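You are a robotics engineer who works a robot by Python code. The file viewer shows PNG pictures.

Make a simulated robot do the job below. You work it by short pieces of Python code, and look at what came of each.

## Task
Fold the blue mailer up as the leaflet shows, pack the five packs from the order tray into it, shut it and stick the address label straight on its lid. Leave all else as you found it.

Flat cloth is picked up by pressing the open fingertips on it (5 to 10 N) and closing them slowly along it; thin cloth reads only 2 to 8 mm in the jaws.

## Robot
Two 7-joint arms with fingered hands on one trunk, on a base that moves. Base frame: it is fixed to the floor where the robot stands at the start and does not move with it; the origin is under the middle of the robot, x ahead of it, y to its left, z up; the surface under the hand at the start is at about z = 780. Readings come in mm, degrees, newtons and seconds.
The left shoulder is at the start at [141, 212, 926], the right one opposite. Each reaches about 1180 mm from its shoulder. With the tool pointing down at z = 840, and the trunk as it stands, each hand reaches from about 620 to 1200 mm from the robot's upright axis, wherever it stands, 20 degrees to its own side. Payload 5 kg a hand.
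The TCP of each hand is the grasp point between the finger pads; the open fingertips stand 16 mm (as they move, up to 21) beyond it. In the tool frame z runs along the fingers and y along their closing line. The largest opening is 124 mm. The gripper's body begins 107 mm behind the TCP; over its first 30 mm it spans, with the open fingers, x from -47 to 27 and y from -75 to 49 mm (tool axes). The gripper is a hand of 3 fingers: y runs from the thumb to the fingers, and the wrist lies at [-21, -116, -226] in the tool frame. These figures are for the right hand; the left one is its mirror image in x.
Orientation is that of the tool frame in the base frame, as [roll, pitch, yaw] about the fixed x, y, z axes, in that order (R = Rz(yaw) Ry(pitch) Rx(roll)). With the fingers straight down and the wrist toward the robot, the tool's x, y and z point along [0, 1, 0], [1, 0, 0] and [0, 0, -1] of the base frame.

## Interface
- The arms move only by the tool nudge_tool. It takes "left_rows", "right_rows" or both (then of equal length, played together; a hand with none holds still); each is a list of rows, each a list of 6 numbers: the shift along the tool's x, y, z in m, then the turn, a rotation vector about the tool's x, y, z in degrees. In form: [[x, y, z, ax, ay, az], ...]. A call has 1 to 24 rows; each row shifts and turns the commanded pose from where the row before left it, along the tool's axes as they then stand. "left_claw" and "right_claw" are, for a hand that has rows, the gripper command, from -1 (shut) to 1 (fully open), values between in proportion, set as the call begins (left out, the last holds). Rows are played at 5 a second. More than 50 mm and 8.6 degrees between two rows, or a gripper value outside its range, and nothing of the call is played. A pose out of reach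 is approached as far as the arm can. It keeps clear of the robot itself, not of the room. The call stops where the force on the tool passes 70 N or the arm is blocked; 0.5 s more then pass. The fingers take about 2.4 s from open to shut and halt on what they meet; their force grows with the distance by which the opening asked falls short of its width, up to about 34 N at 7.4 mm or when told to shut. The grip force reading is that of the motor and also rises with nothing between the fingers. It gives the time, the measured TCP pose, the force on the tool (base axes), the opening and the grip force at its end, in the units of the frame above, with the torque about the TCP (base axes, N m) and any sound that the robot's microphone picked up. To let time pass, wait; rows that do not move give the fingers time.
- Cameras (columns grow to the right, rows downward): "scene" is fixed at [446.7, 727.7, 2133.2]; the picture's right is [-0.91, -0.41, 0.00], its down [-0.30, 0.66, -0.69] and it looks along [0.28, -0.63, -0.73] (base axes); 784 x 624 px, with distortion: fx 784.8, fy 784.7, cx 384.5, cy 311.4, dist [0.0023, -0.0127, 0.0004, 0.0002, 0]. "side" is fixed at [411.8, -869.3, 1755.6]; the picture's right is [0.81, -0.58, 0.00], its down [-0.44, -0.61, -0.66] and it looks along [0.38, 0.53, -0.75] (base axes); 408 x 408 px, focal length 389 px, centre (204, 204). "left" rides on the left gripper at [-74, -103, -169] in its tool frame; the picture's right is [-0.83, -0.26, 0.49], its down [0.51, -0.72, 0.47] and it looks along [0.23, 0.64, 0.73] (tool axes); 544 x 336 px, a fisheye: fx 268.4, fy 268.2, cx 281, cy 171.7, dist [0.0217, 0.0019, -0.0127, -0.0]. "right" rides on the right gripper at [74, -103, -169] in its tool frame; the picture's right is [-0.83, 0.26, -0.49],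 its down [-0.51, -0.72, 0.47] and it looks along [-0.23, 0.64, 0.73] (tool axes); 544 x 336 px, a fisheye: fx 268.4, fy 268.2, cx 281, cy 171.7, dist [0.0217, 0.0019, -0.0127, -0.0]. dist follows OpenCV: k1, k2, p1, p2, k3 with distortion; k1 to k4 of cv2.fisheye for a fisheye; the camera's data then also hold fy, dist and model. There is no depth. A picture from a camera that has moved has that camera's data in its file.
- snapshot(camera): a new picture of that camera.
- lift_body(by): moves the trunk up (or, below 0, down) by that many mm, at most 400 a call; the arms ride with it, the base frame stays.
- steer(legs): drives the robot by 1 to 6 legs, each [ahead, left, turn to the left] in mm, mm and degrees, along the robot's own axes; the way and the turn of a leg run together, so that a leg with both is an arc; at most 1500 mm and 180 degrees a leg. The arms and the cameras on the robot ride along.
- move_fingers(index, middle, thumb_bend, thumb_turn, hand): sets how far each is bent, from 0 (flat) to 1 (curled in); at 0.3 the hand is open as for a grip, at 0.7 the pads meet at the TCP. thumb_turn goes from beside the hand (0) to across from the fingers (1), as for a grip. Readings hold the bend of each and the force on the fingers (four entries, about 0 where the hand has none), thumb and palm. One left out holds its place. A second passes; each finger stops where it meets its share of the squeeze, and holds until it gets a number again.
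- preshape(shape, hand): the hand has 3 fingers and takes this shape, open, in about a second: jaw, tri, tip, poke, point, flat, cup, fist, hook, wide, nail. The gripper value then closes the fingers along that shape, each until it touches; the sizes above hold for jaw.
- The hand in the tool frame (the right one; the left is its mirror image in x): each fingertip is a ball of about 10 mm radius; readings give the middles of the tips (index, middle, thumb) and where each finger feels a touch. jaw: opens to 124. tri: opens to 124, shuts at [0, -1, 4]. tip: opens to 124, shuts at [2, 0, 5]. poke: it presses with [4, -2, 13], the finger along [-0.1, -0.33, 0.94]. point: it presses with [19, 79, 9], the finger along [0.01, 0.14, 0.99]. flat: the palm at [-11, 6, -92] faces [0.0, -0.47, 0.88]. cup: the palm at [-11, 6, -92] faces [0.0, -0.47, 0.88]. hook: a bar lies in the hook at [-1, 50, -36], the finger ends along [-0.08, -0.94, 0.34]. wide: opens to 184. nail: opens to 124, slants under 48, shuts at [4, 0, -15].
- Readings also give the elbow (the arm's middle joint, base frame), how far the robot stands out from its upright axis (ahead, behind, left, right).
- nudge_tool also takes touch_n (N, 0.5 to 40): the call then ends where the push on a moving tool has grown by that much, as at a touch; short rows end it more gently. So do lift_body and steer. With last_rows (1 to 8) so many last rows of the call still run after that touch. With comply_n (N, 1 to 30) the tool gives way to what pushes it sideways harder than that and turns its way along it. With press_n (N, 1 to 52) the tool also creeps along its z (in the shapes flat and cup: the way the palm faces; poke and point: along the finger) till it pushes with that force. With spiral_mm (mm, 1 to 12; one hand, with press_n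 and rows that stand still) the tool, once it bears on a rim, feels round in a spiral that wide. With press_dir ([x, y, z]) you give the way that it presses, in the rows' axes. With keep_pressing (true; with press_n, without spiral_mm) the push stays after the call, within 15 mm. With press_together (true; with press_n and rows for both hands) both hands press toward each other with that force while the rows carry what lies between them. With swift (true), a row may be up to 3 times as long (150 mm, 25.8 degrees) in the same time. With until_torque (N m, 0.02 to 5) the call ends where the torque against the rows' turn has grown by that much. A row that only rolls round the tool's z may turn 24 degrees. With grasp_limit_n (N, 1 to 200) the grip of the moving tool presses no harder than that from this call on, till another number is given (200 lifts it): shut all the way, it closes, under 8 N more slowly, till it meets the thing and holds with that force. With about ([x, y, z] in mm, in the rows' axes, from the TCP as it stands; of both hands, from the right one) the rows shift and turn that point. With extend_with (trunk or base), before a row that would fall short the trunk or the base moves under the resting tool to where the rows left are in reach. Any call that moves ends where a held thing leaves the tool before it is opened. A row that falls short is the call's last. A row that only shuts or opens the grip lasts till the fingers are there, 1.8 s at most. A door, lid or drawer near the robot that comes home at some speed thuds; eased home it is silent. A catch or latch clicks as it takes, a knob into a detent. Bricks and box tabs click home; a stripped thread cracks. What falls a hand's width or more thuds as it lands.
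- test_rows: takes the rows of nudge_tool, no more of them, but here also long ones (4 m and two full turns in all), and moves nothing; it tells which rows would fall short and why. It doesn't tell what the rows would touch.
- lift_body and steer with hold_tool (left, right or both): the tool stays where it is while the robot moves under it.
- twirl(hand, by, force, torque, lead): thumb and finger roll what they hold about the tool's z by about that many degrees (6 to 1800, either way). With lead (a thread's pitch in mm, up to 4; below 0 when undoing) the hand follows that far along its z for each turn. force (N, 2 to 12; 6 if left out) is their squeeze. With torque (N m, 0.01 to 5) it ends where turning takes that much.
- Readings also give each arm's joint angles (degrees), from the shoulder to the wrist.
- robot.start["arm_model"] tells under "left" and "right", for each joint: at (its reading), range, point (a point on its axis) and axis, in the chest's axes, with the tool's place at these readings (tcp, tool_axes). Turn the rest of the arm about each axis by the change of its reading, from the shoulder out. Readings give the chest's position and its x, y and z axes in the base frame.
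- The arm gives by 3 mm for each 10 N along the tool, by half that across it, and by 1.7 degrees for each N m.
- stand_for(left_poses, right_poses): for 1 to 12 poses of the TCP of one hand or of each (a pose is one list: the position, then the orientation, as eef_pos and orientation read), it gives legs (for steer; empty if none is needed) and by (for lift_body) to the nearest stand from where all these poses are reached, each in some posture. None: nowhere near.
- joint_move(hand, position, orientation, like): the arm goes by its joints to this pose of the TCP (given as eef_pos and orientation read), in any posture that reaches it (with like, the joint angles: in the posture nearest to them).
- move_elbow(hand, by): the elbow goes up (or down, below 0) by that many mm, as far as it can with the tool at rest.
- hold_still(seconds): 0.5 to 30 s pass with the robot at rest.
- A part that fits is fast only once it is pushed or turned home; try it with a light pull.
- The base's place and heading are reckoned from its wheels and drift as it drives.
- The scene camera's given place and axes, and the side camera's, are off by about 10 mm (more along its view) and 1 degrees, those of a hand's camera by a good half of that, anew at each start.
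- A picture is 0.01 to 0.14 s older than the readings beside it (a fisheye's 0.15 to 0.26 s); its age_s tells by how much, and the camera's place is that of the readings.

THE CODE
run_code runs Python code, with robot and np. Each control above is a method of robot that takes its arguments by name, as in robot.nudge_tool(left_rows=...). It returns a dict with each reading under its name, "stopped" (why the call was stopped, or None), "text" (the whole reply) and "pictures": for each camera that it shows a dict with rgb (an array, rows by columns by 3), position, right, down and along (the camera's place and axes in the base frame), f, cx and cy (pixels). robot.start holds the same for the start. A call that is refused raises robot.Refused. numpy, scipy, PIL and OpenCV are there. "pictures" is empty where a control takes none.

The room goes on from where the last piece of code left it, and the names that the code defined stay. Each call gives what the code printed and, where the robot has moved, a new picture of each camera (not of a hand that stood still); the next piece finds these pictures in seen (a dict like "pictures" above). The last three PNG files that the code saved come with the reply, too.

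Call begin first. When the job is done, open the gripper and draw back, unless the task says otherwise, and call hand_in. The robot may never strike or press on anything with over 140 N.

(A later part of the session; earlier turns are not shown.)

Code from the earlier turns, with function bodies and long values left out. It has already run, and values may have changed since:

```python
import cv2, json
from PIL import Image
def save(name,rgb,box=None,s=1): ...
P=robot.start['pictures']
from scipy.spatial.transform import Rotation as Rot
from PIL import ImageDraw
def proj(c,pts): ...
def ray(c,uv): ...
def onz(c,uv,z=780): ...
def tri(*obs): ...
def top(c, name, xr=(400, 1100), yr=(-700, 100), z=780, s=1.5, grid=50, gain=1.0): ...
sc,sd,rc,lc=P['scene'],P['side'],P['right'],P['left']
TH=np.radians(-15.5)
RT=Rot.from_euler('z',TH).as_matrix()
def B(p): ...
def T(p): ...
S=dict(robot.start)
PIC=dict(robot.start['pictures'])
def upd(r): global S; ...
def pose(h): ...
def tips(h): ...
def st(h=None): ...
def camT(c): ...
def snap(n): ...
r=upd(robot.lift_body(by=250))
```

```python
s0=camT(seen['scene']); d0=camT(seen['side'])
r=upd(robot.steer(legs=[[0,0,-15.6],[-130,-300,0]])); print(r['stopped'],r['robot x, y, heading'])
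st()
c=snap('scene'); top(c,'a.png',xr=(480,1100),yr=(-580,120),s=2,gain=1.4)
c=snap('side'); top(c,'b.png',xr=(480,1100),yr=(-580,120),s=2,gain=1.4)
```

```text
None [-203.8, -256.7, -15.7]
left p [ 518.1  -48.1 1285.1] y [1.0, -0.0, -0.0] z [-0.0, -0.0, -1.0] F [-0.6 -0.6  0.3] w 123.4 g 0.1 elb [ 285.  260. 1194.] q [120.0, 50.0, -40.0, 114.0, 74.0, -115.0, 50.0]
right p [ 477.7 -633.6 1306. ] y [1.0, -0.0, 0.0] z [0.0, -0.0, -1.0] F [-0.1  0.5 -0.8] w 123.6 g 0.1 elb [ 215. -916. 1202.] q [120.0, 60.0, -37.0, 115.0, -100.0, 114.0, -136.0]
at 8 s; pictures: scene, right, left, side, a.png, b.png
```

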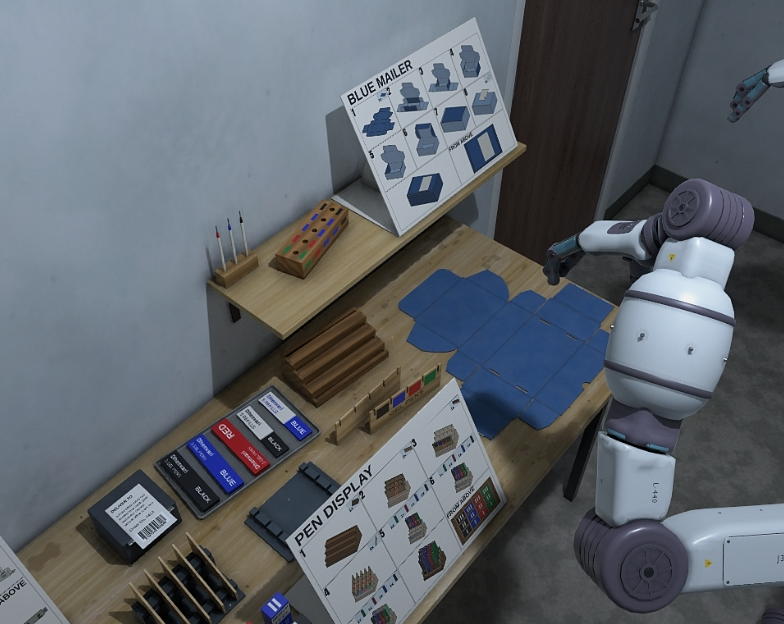

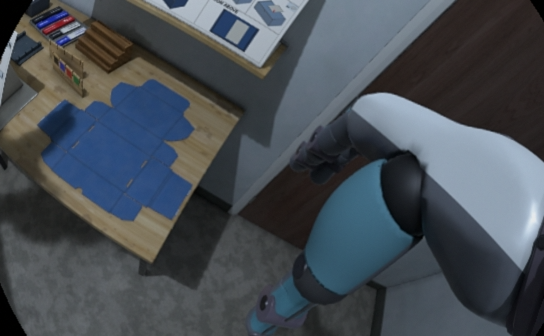

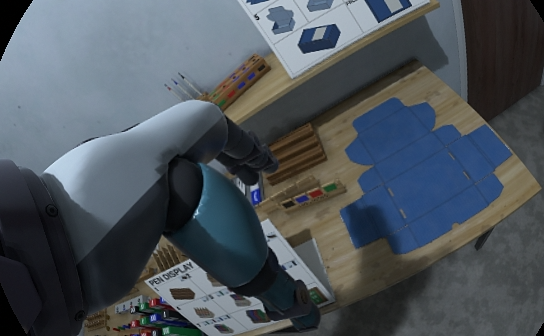

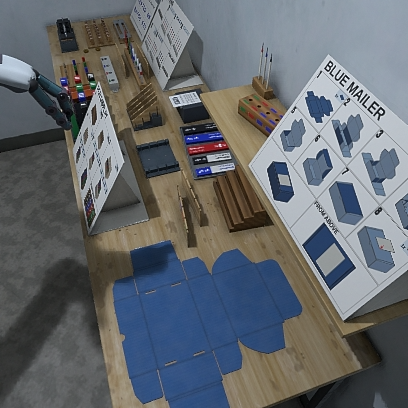

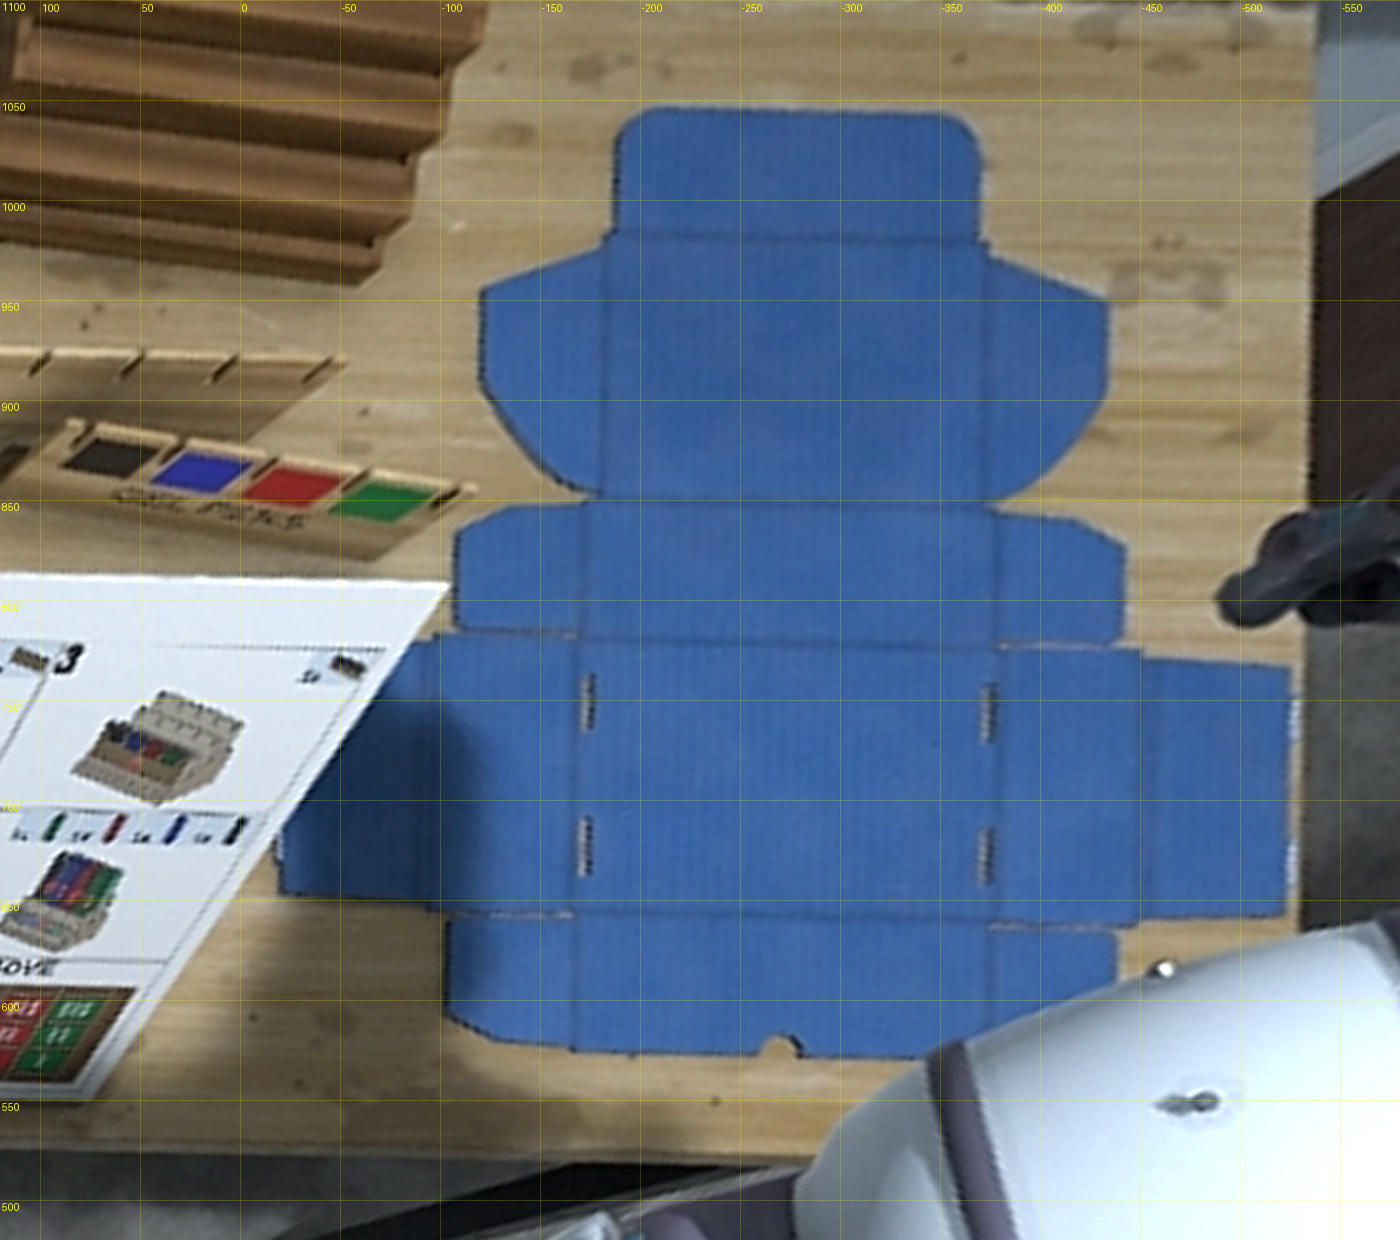

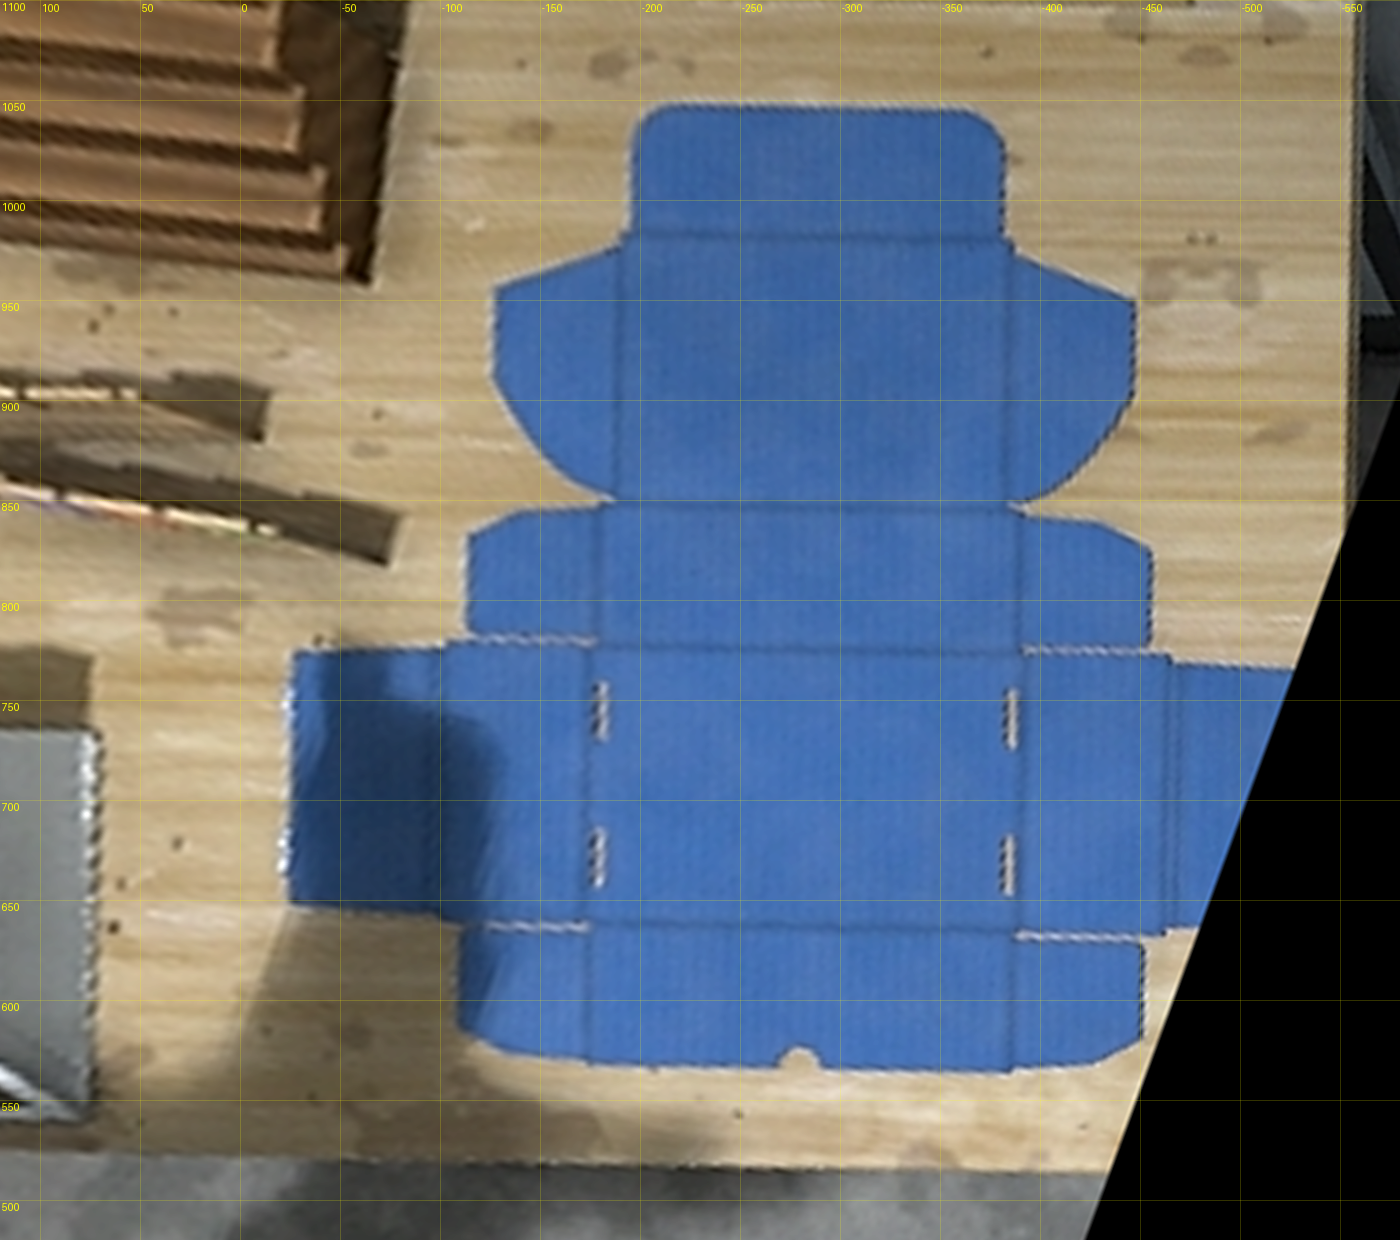

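```python
def nrm(v): v=np.array(v,float); return v/np.linalg.norm(v)
def Rzy(z,y):
    z=nrm(z); y=np.array(y,float); y=nrm(y-z*(y@z)); return np.stack([np.cross(y,z),y,z],1)
def rx(a): return Rot.from_euler('x',a,degrees=True).as_matrix()
def ry(a): return Rot.from_euler('y',a,degrees=True).as_matrix()
def rz(a): return Rot.from_euler('z',a,degrees=True).as_matrix()
DOWN=Rzy([0,0,-1],[1,0,0])
def seg_n(a,b,step,astep):
    ang=np.degrees(Rot.from_matrix(a[1].T@b[1]).magnitude())
    return max(1,int(np.ceil(np.linalg.norm(b[0]-a[0])/step-1e-6)),int(np.ceil(ang/astep-1e-6)))
def interp(a,b,n):
    rv=Rot.from_matrix(a[1].T@b[1]).as_rotvec()
    return [(a[0]+(b[0]-a[0])*i/n, a[1]@Rot.from_rotvec(rv*i/n).as_matrix()) for i in range(1,n+1)]
def torows(a,seq):
    rows=[]
    for b in seq:
        rows.append([float(x) for x in list(a[1].T@(b[0]-a[0])/1000)+list(np.degrees(Rot.from_matrix(a[1].T@b[1]).as_rotvec()))]); a=b
    return rows
def norm_w(a,wps):
    out=[]
    for w in wps:
        if isinstance(w,tuple): b=(a[0] if w[0] is None else np.array(w[0],float), a[1] if w[1] is None else w[1])
        else: b=(np.array(w,float),a[1])
        out.append(b); a=b
    return out
def plan(L=None,R=None,step=35,astep=7):
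    W={}
    if L is not None: W['left']=[pose('left')]+norm_w(pose('left'),L)
    if R is not None: W['right']=[pose('right')]+norm_w(pose('right'),R)
    m=max(len(w) for w in W.values())
    for w in W.values():
        while len(w)<m: w.append(w[-1])
    seq={h:[] for h in W}
    for i in range(m-1):
        n=max(seg_n(w[i],w[i+1],step,astep) for w in W.values())
        for h,w in W.items(): seq[h]+=interp(w[i],w[i+1],n)
    return {h:torows(W[h][0],seq[h]) for h in W}
def mv(L=None,R=None,step=35,astep=7,quiet=False,**kw):
    rows=plan(L,R,step,astep); n=len(next(iter(rows.values())))
    k=int(np.ceil(n/24)); m=int(np.ceil(n/k))
    for i in range(0,n,m):
        r=upd(robot.nudge_tool(**{h+'_rows':v[i:i+m] for h,v in rows.items()},**kw))
        extra=[l for l in r['text'].split('\n') if not l.startswith(('left_','right_','clock','trunk','robot x','stands','chest'))and l.strip()]
        if extra and not quiet: print('  >>',extra)
        if r['stopped']: break
    if not quiet:
        for h in rows: st(h)
    return r
def tst(L=None,R=None):
    rows=plan(L,R,1e4,80)
    r=robot.test_rows(**{h+'_rows':v for h,v in rows.items()}); print(r['text'])
AM=robot.start['arm_model']
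def fk(h,q,chest=None):
    m=AM[h]
    cp,cR=chest if chest is not None else (T(S['chest position']),RT.T@np.array(S['chest axes']).T)
    Rm=np.eye(3);t=np.zeros(3);pts=[];axs=[]
    for i in range(7):
        p=np.array(m['point'][i]);a=nrm(m['axis'][i])
        pts.append(cp+cR@(Rm@p+t));axs.append(cR@Rm@a)
        Ri=Rot.from_rotvec(a*np.radians(q[i]-m['at'][i])).as_matrix()
        t=t+Rm@(p-Ri@p);Rm=Rm@Ri
    return cp+cR@(Rm@np.array(m['tcp'])+t), cR@Rm@np.array(m['tool_axes']).T, np.array(pts),np.array(axs)
for h in('left','right'):
    p,R_,pts,_=fk(h,S[h+'_joint angles']); print(p,pose(h)[0]); print(pts)
c=snap('left'); top(c,'a.png',xr=(480,1100),yr=(-580,120),s=2,gain=1.2)
c=snap('right'); top(c,'b.png',xr=(480,1100),yr=(-580,120),s=2,gain=1.3)
```

```text
[ 517.4  -48.7 1285.5] [ 518.1  -48.1 1285.1]
[[ -45.4 -172.8 1178.5]
 [ -45.2  -89.  1178.4]
 [  47.5   20.5 1175.8]
 [ 282.4  261.1 1196.7]
 [ 340.2  181.7 1304.4]
 [ 402.   -27.  1511.2]
 [ 435.   -27.1 1467.3]]
[ 478.6 -635.7 1305.4] [ 477.7 -633.6 1306. ]
[[ -46.1 -428.7 1178.7]
 [ -46.3 -512.4 1178.8]
 [  25.9 -636.4 1177.4]
 [ 213.9 -914.7 1202.5]
 [ 278.1 -848.2 1315.3]
 [ 362.4 -656.7 1530.6]
 [ 395.6 -656.9 1486.8]]
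at 8 s; pictures: a.png, b.png
```

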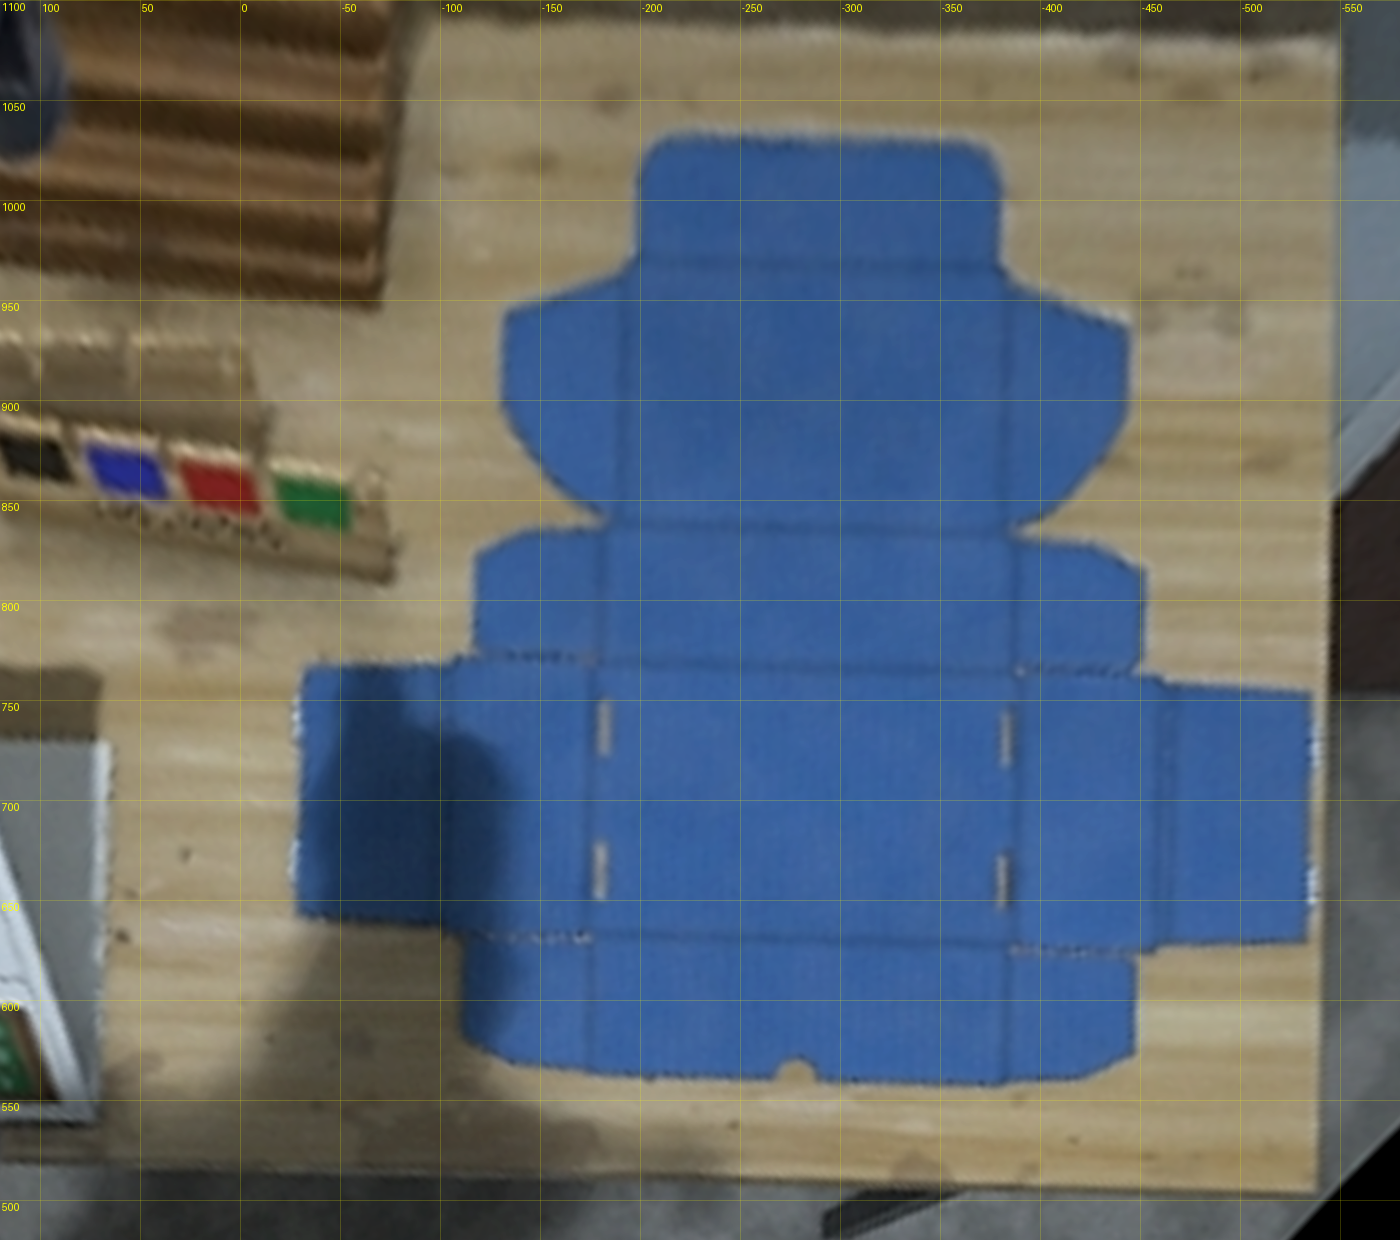

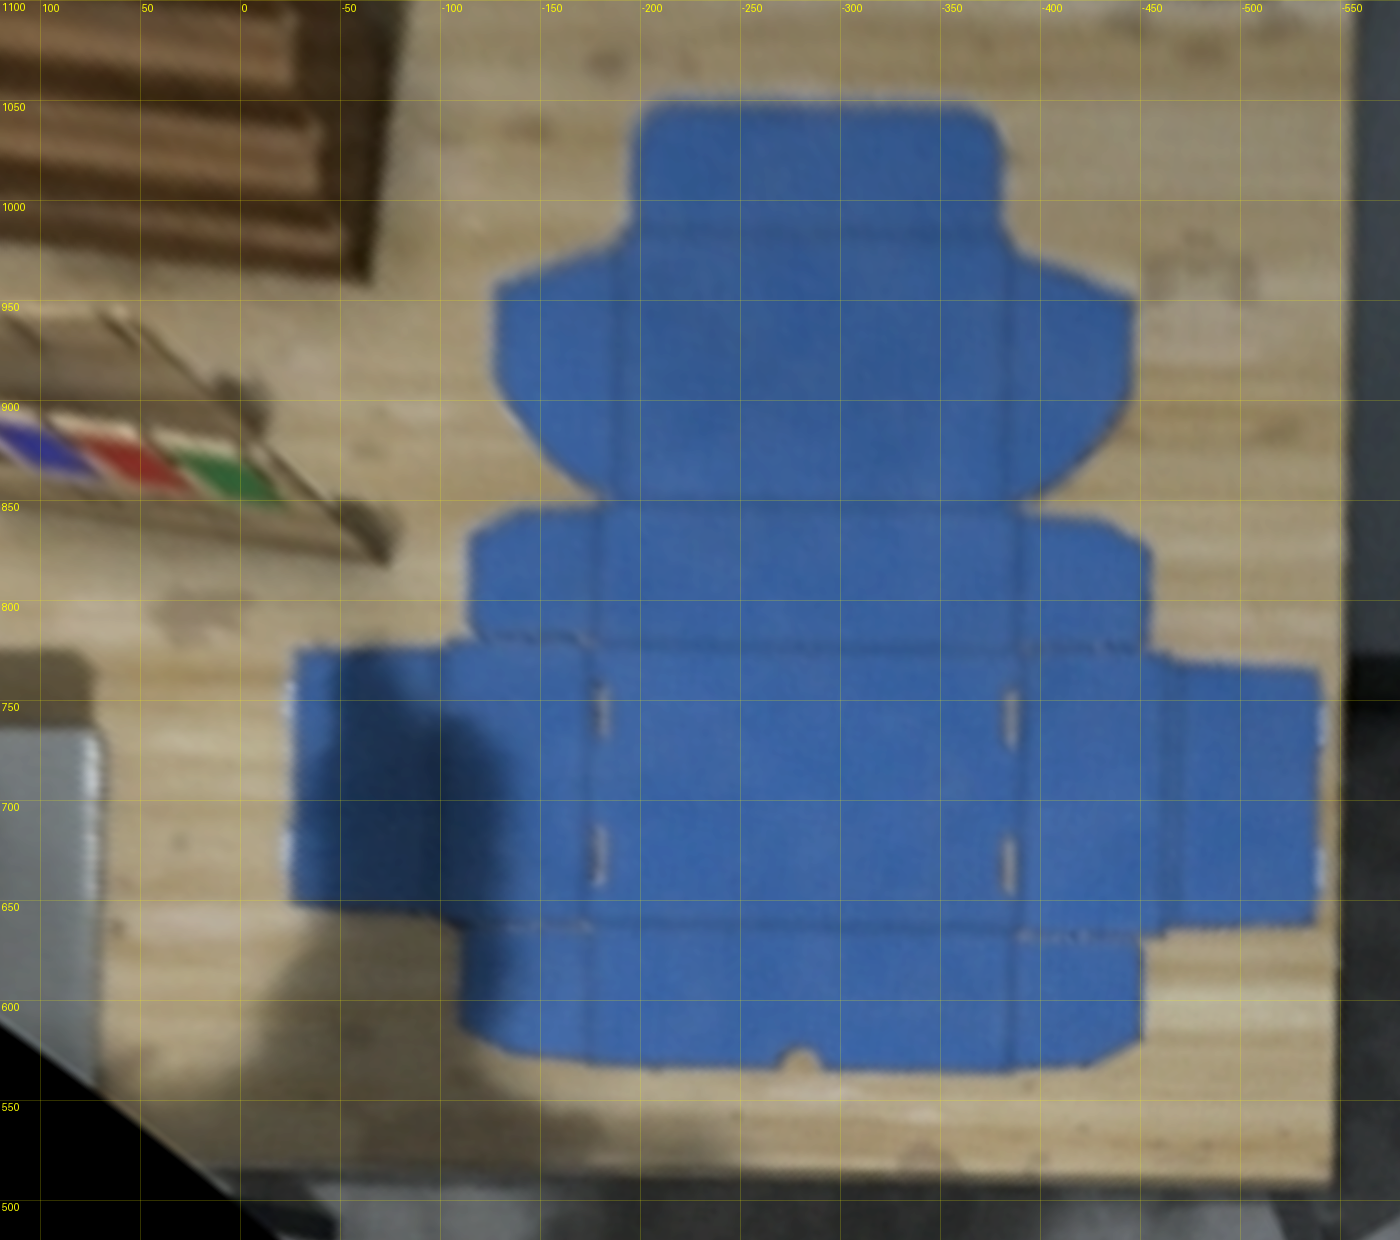

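```python
TH=np.radians(-16.6); RT=Rot.from_euler('z',TH).as_matrix()
def avg(n,k=6):
    ims=[snap(n) for i in range(k)]
    c=ims[-1]; c['rgb']=np.mean([i['rgb'] for i in ims],0).astype(np.uint8); return c
c=avg('scene',8)
src=np.float32([[341,95],[475,17],[519,147],[399,236]]); dst=np.float32([[0,0],[1400,0],[1400,990],[0,990]])
Hm=cv2.getPerspectiveTransform(src,dst); Image.fromarray(cv2.warpPerspective(c['rgb'],Hm,(1400,990),flags=cv2.INTER_LANCZOS4)).save('a.png')
st()
R1=Rzy([1,0,-1.2],[1,0,0.8])
tst(R=[([640,-520,1250],R1)])
```

```text
left p [ 518.9  -38.1 1285.1] y [1.0, 0.02, -0.0] z [-0.0, -0.0, -1.0] F [-0.6 -0.6  0.3] w 123.4 g 0.1 elb [ 280.  266. 1194.] q [120.0, 50.0, -40.0, 114.0, 74.0, -115.0, 50.0]
right p [ 489.8 -624.3 1306. ] y [1.0, 0.02, 0.0] z [0.0, 0.0, -1.0] F [-0.1  0.5 -0.8] w 123.6 g 0.1 elb [ 233. -912. 1202.] q [120.0, 60.0, -37.0, 115.0, -100.0, 114.0, -136.0]
every row is in reach
right fingertips at the last pose, as now bent (base frame): [[522.0, -691.0, 1293.0], [516.0, -715.0, 1293.0], [413.0, -668.0, 1203.0]]
at 8 s; pictures: scene, side, a.png
```

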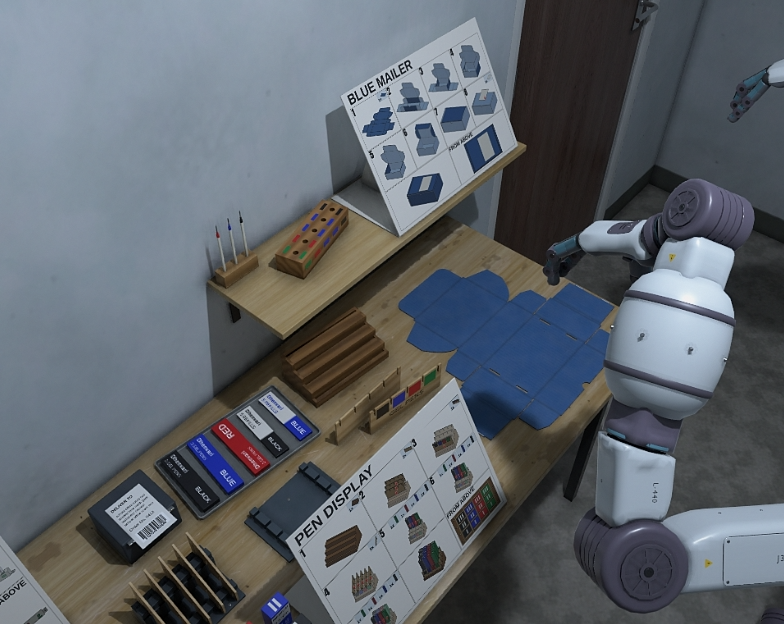

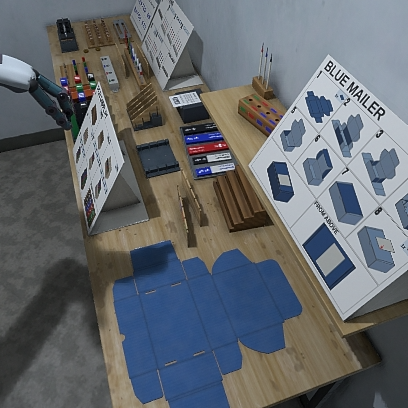

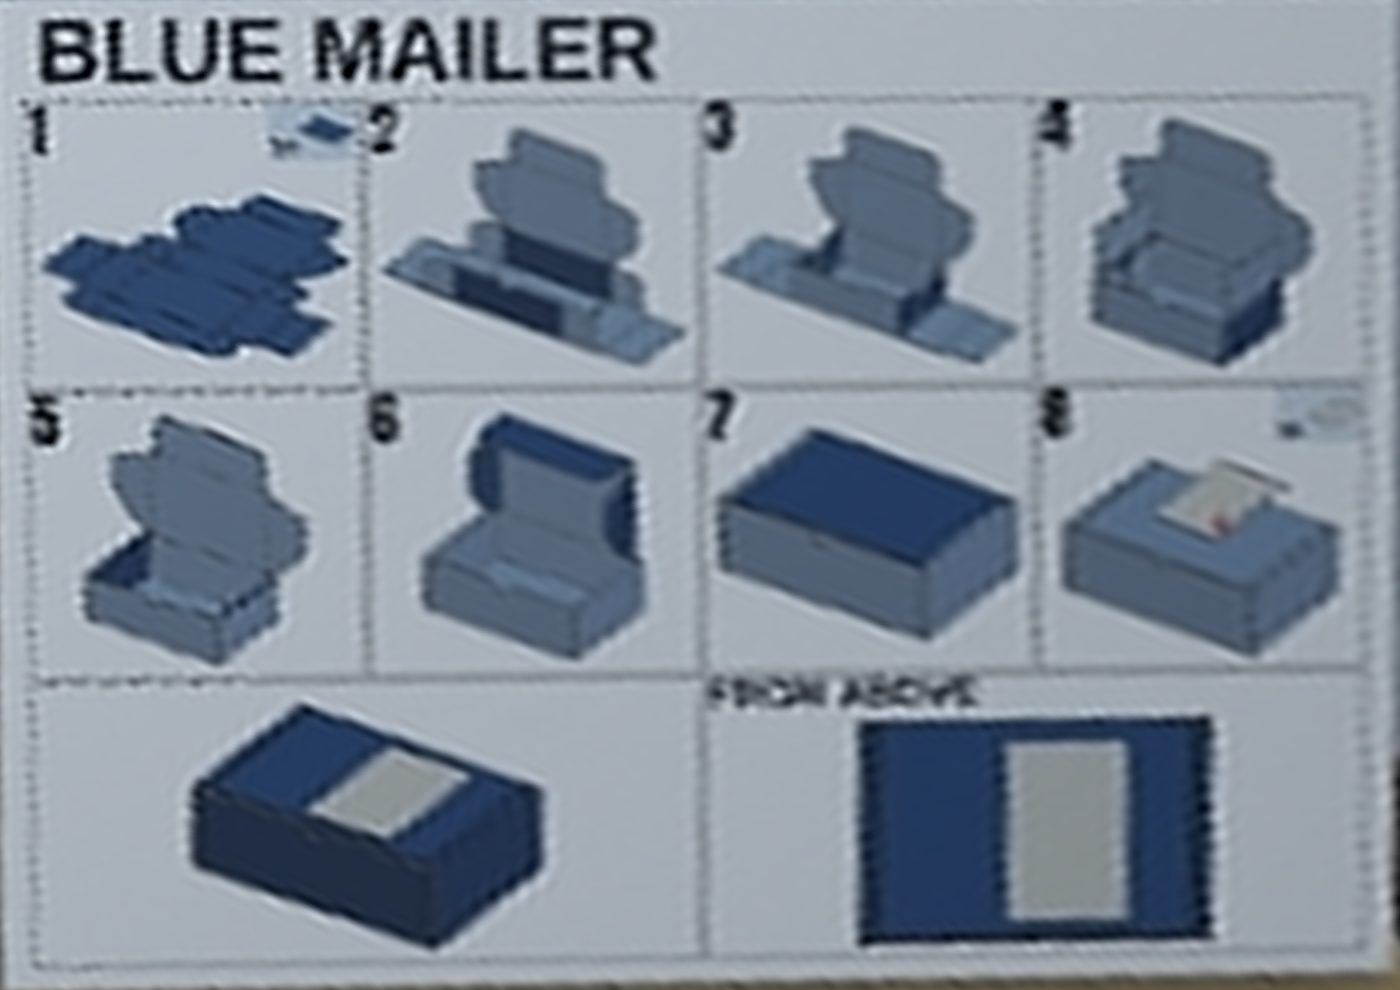

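```python
CAL=[]
def grab(names):
    for n in names:
        c=avg(n,2); c['name']=n
        if n in('left','right'): c['tool']=pose(n)
        CAL.append(c)
grab(['scene','side','left','right'])
mv(L=[([560,-60,1120],DOWN)],R=[([580,-500,1120],DOWN)]); robot.hold_still(seconds=0.5); grab(['left','right'])
mv(L=[([660,-100,980],DOWN)],R=[([660,-450,980],DOWN)]); robot.hold_still(seconds=0.5); grab(['left','right'])
```

```text
>> ["left joints allow a turn about the tool's z of: [210.0, -130.0]", "right joints allow a turn about the tool's z of: [310.0, -40.0]"]
left p [ 559.9  -60.7 1121.3] y [1.0, 0.0, -0.0] z [-0.0, 0.0, -1.0] F [ 0.4  0.7 -0.8] w 123.9 g 0.0 elb [ 232.  303. 1157.] q [113.0, 57.0, -57.0, 120.0, 67.0, -95.0, 54.0]
right p [ 580.9 -502.8 1120.7] y [1.0, -0.0, -0.0] z [-0.0, -0.0, -1.0] F [ 0.5 -0.  -0.4] w 123.7 g 0.1 elb [ 273. -876. 1162.] q [115.0, 54.0, -60.0, 119.0, -114.0, 96.0, -122.0]
  >> ["left joints allow a turn about the tool's z of: [210.0, -140.0]", "right joints allow a turn about the tool's z of: [310.0, -40.0]"]
left p [ 660.1 -100.2  980.5] y [1.0, -0.0, 0.0] z [0.0, 0.0, -1.0] F [-0.6  0.  -0.2] w 123.9 g 0.1 elb [ 276.  258. 1095.] q [104.0, 49.0, -65.0, 109.0, 53.0, -83.0, 54.0]
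right p [ 659.8 -447.9  980.2] y [1.0, -0.0, 0.0] z [0.0, 0.0, -1.0] F [-0.5  0.5 -0.2] w 123.7 g 0.0 elb [ 314. -830. 1099.] q [106.0, 46.0, -67.0, 110.0, -128.0, 86.0, -121.0]
at 13 s; pictures: scene, right, left, side
```

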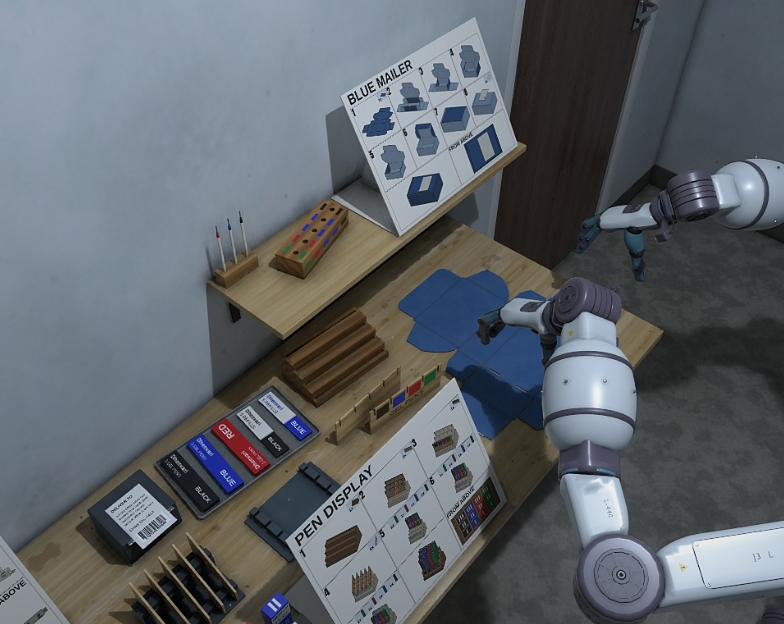

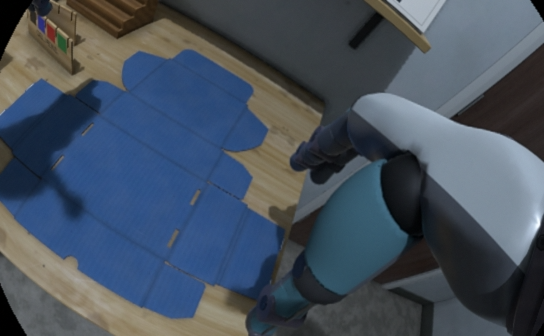

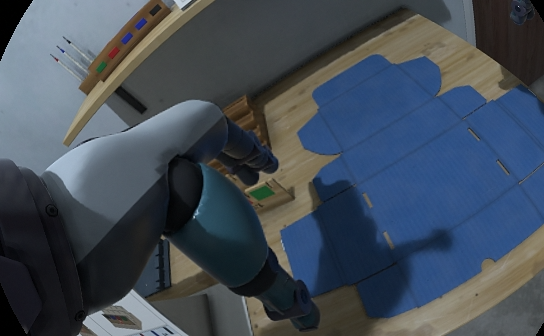

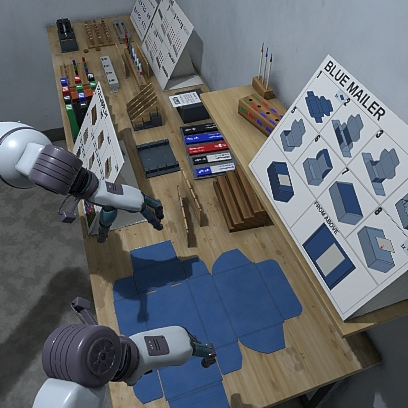

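```python
def mv(L=None,R=None,step=35,astep=7,quiet=False,**kw):
    rows=plan(L,R,step,astep); n=len(next(iter(rows.values())))
    k=int(np.ceil(n/24)); m=int(np.ceil(n/k))
    for i in range(0,n,m):
        r=upd(robot.nudge_tool(**{h+'_rows':v[i:i+m] for h,v in rows.items()},**kw))
        extra=[l for l in r['text'].split('\n') if not l.startswith(('left_','right_','clock','trunk','robot x','stands','chest','left joints allow','right joints allow'))and l.strip()]
        if extra: print('  >>',extra)
        if r['stopped']: break
    if not quiet:
        for h in rows: st(h)
    return r
mv(L=[([700,-110,880],rz(-25)@DOWN)],R=[([680,-430,880],rz(25)@DOWN)]); robot.hold_still(seconds=0.5); grab(['left','right'])
save('a.png',CAL[-2]['rgb'],None,2.5);save('b.png',CAL[-1]['rgb'],None,2.5)
mv(L=[([620,-120,930],rz(15)@ry(20)@DOWN)],R=[([620,-420,930],rz(-15)@ry(20)@DOWN)]); robot.hold_still(seconds=0.5); grab(['left','right'])
```

```text
left p [ 700.7 -109.4  879.4] y [0.91, -0.42, 0.01] z [0.01, -0.0, -1.0] F [ 0.2 -0.3 -0.7] w 123.9 g 0.0 elb [ 273.  251. 1056.] q [99.0, 48.0, -68.0, 99.0, 62.0, -62.0, 24.0]
right p [ 679.9 -430.7  879. ] y [0.9, 0.43, 0.0] z [0.0, 0.0, -1.0] F [ 0.1 -0.6  0.7] w 123.7 g 0.0 elb [ 299. -836. 1063.] q [100.0, 47.0, -71.0, 104.0, -122.0, 64.0, -148.0]
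left p [ 620.1 -120.5  930.7] y [0.91, 0.24, -0.35] z [-0.34, -0.08, -0.94] F [ 0.3 -0.   0.6] w 123.9 g 0.0 elb [ 307.  227. 1085.] q [105.0, 44.0, -67.0, 103.0, 64.0, -97.0, 67.0]
right p [ 620.7 -421.2  930.7] y [0.91, -0.24, -0.34] z [-0.33, 0.08, -0.94] F [-0.2 -0.4 -0.8] w 123.7 g 0.0 elb [ 342. -793. 1090.] q [106.0, 40.0, -70.0, 104.0, -116.0, 98.0, -107.0]
at 19 s; pictures: scene, right, left, side, a.png, b.png
```

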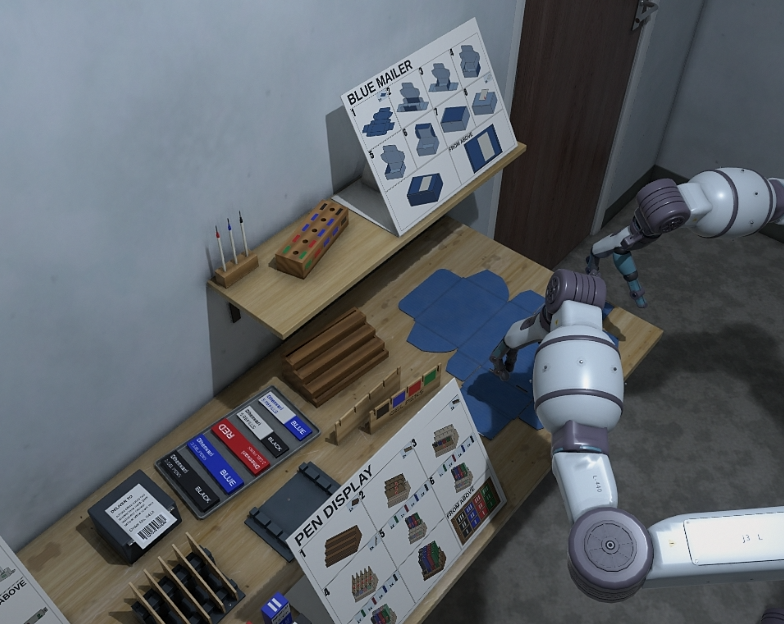

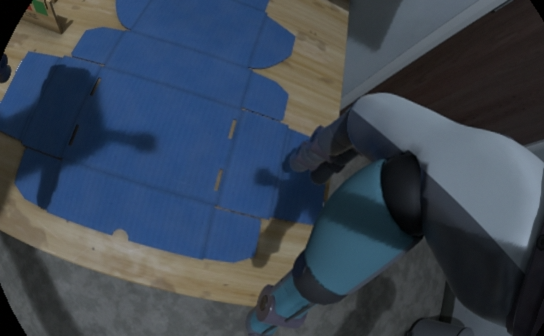

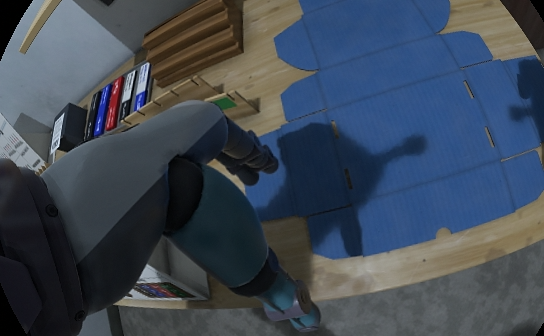

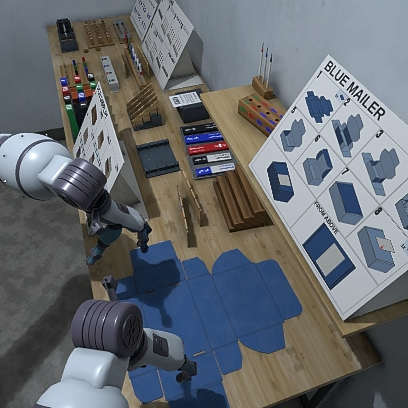

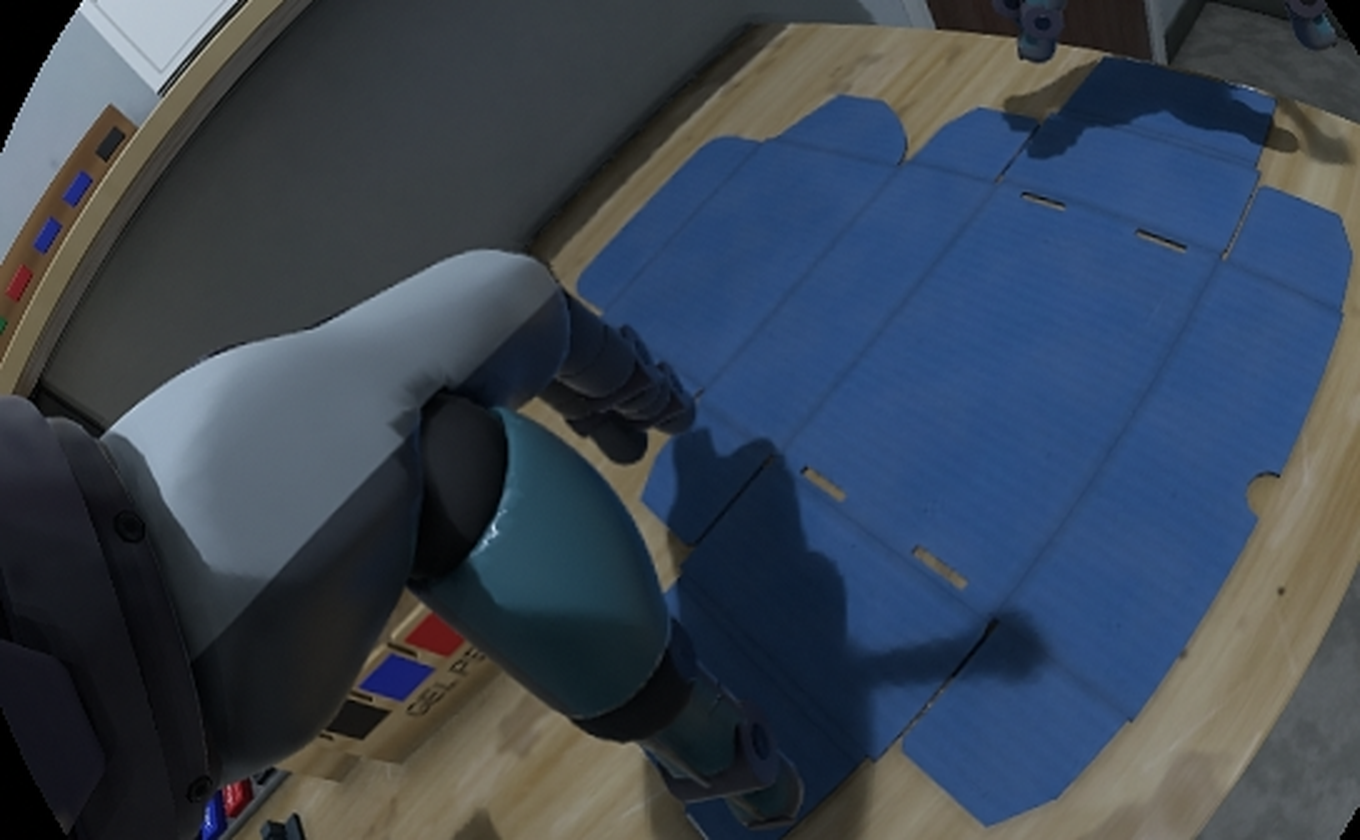

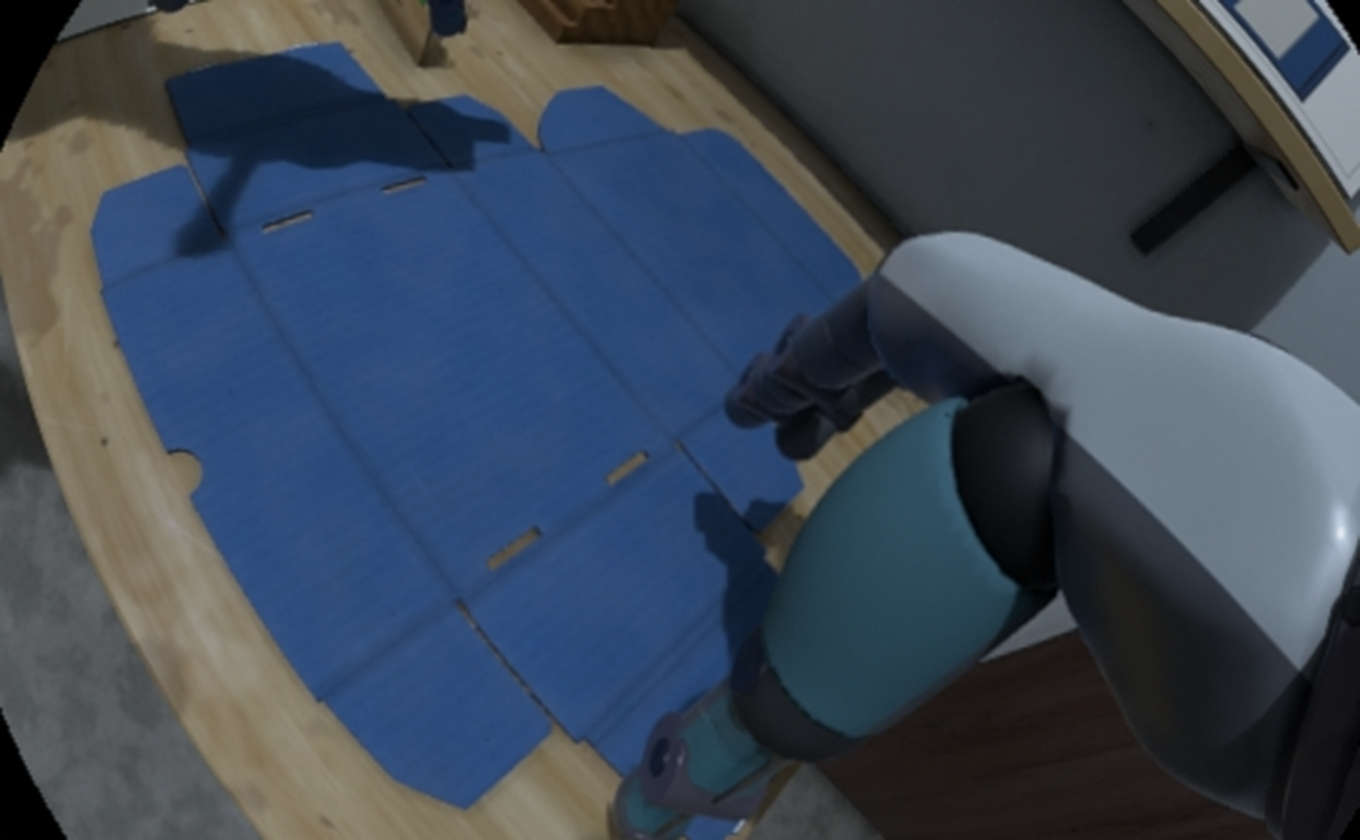

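```python
from scipy.optimize import least_squares
XR=(500,1100);YR=(-580,40);SS=2
def blue(im):
    f=im.astype(np.float32); b=(f[...,2]-f[...,0])/(f[...,2]+f[...,0]+10)
    return np.clip((b+0.2)/0.55,0,1)
def corrected(c,par):
    d=dict(c); A=np.stack([c['right'],c['down'],c['along']],1)
    A2=A@Rot.from_rotvec(np.radians(par[3:6])).as_matrix()
    d['position']=c['position']+A@par[:3]; d['right'],d['down'],d['along']=A2.T
    return d
CP={n:np.zeros(6) for n in('scene','side','left','right')}
ref=top(CAL[2],'a.png',XR,YR,782,SS)
rb=blue(ref)
kp=cv2.goodFeaturesToTrack(cv2.GaussianBlur(rb,(0,0),3),40,0.03,30,blockSize=15)[:,0]
I=Image.open('a.png');D=ImageDraw.Draw(I)
for i,k in enumerate(kp): D.ellipse([k[0]-4,k[1]-4,k[0]+4,k[1]+4],outline='red');D.text((k[0]+5,k[1]),str(i),fill='white')
I.save('a.png')
```

```text
at 19 s; pictures: a.png
```

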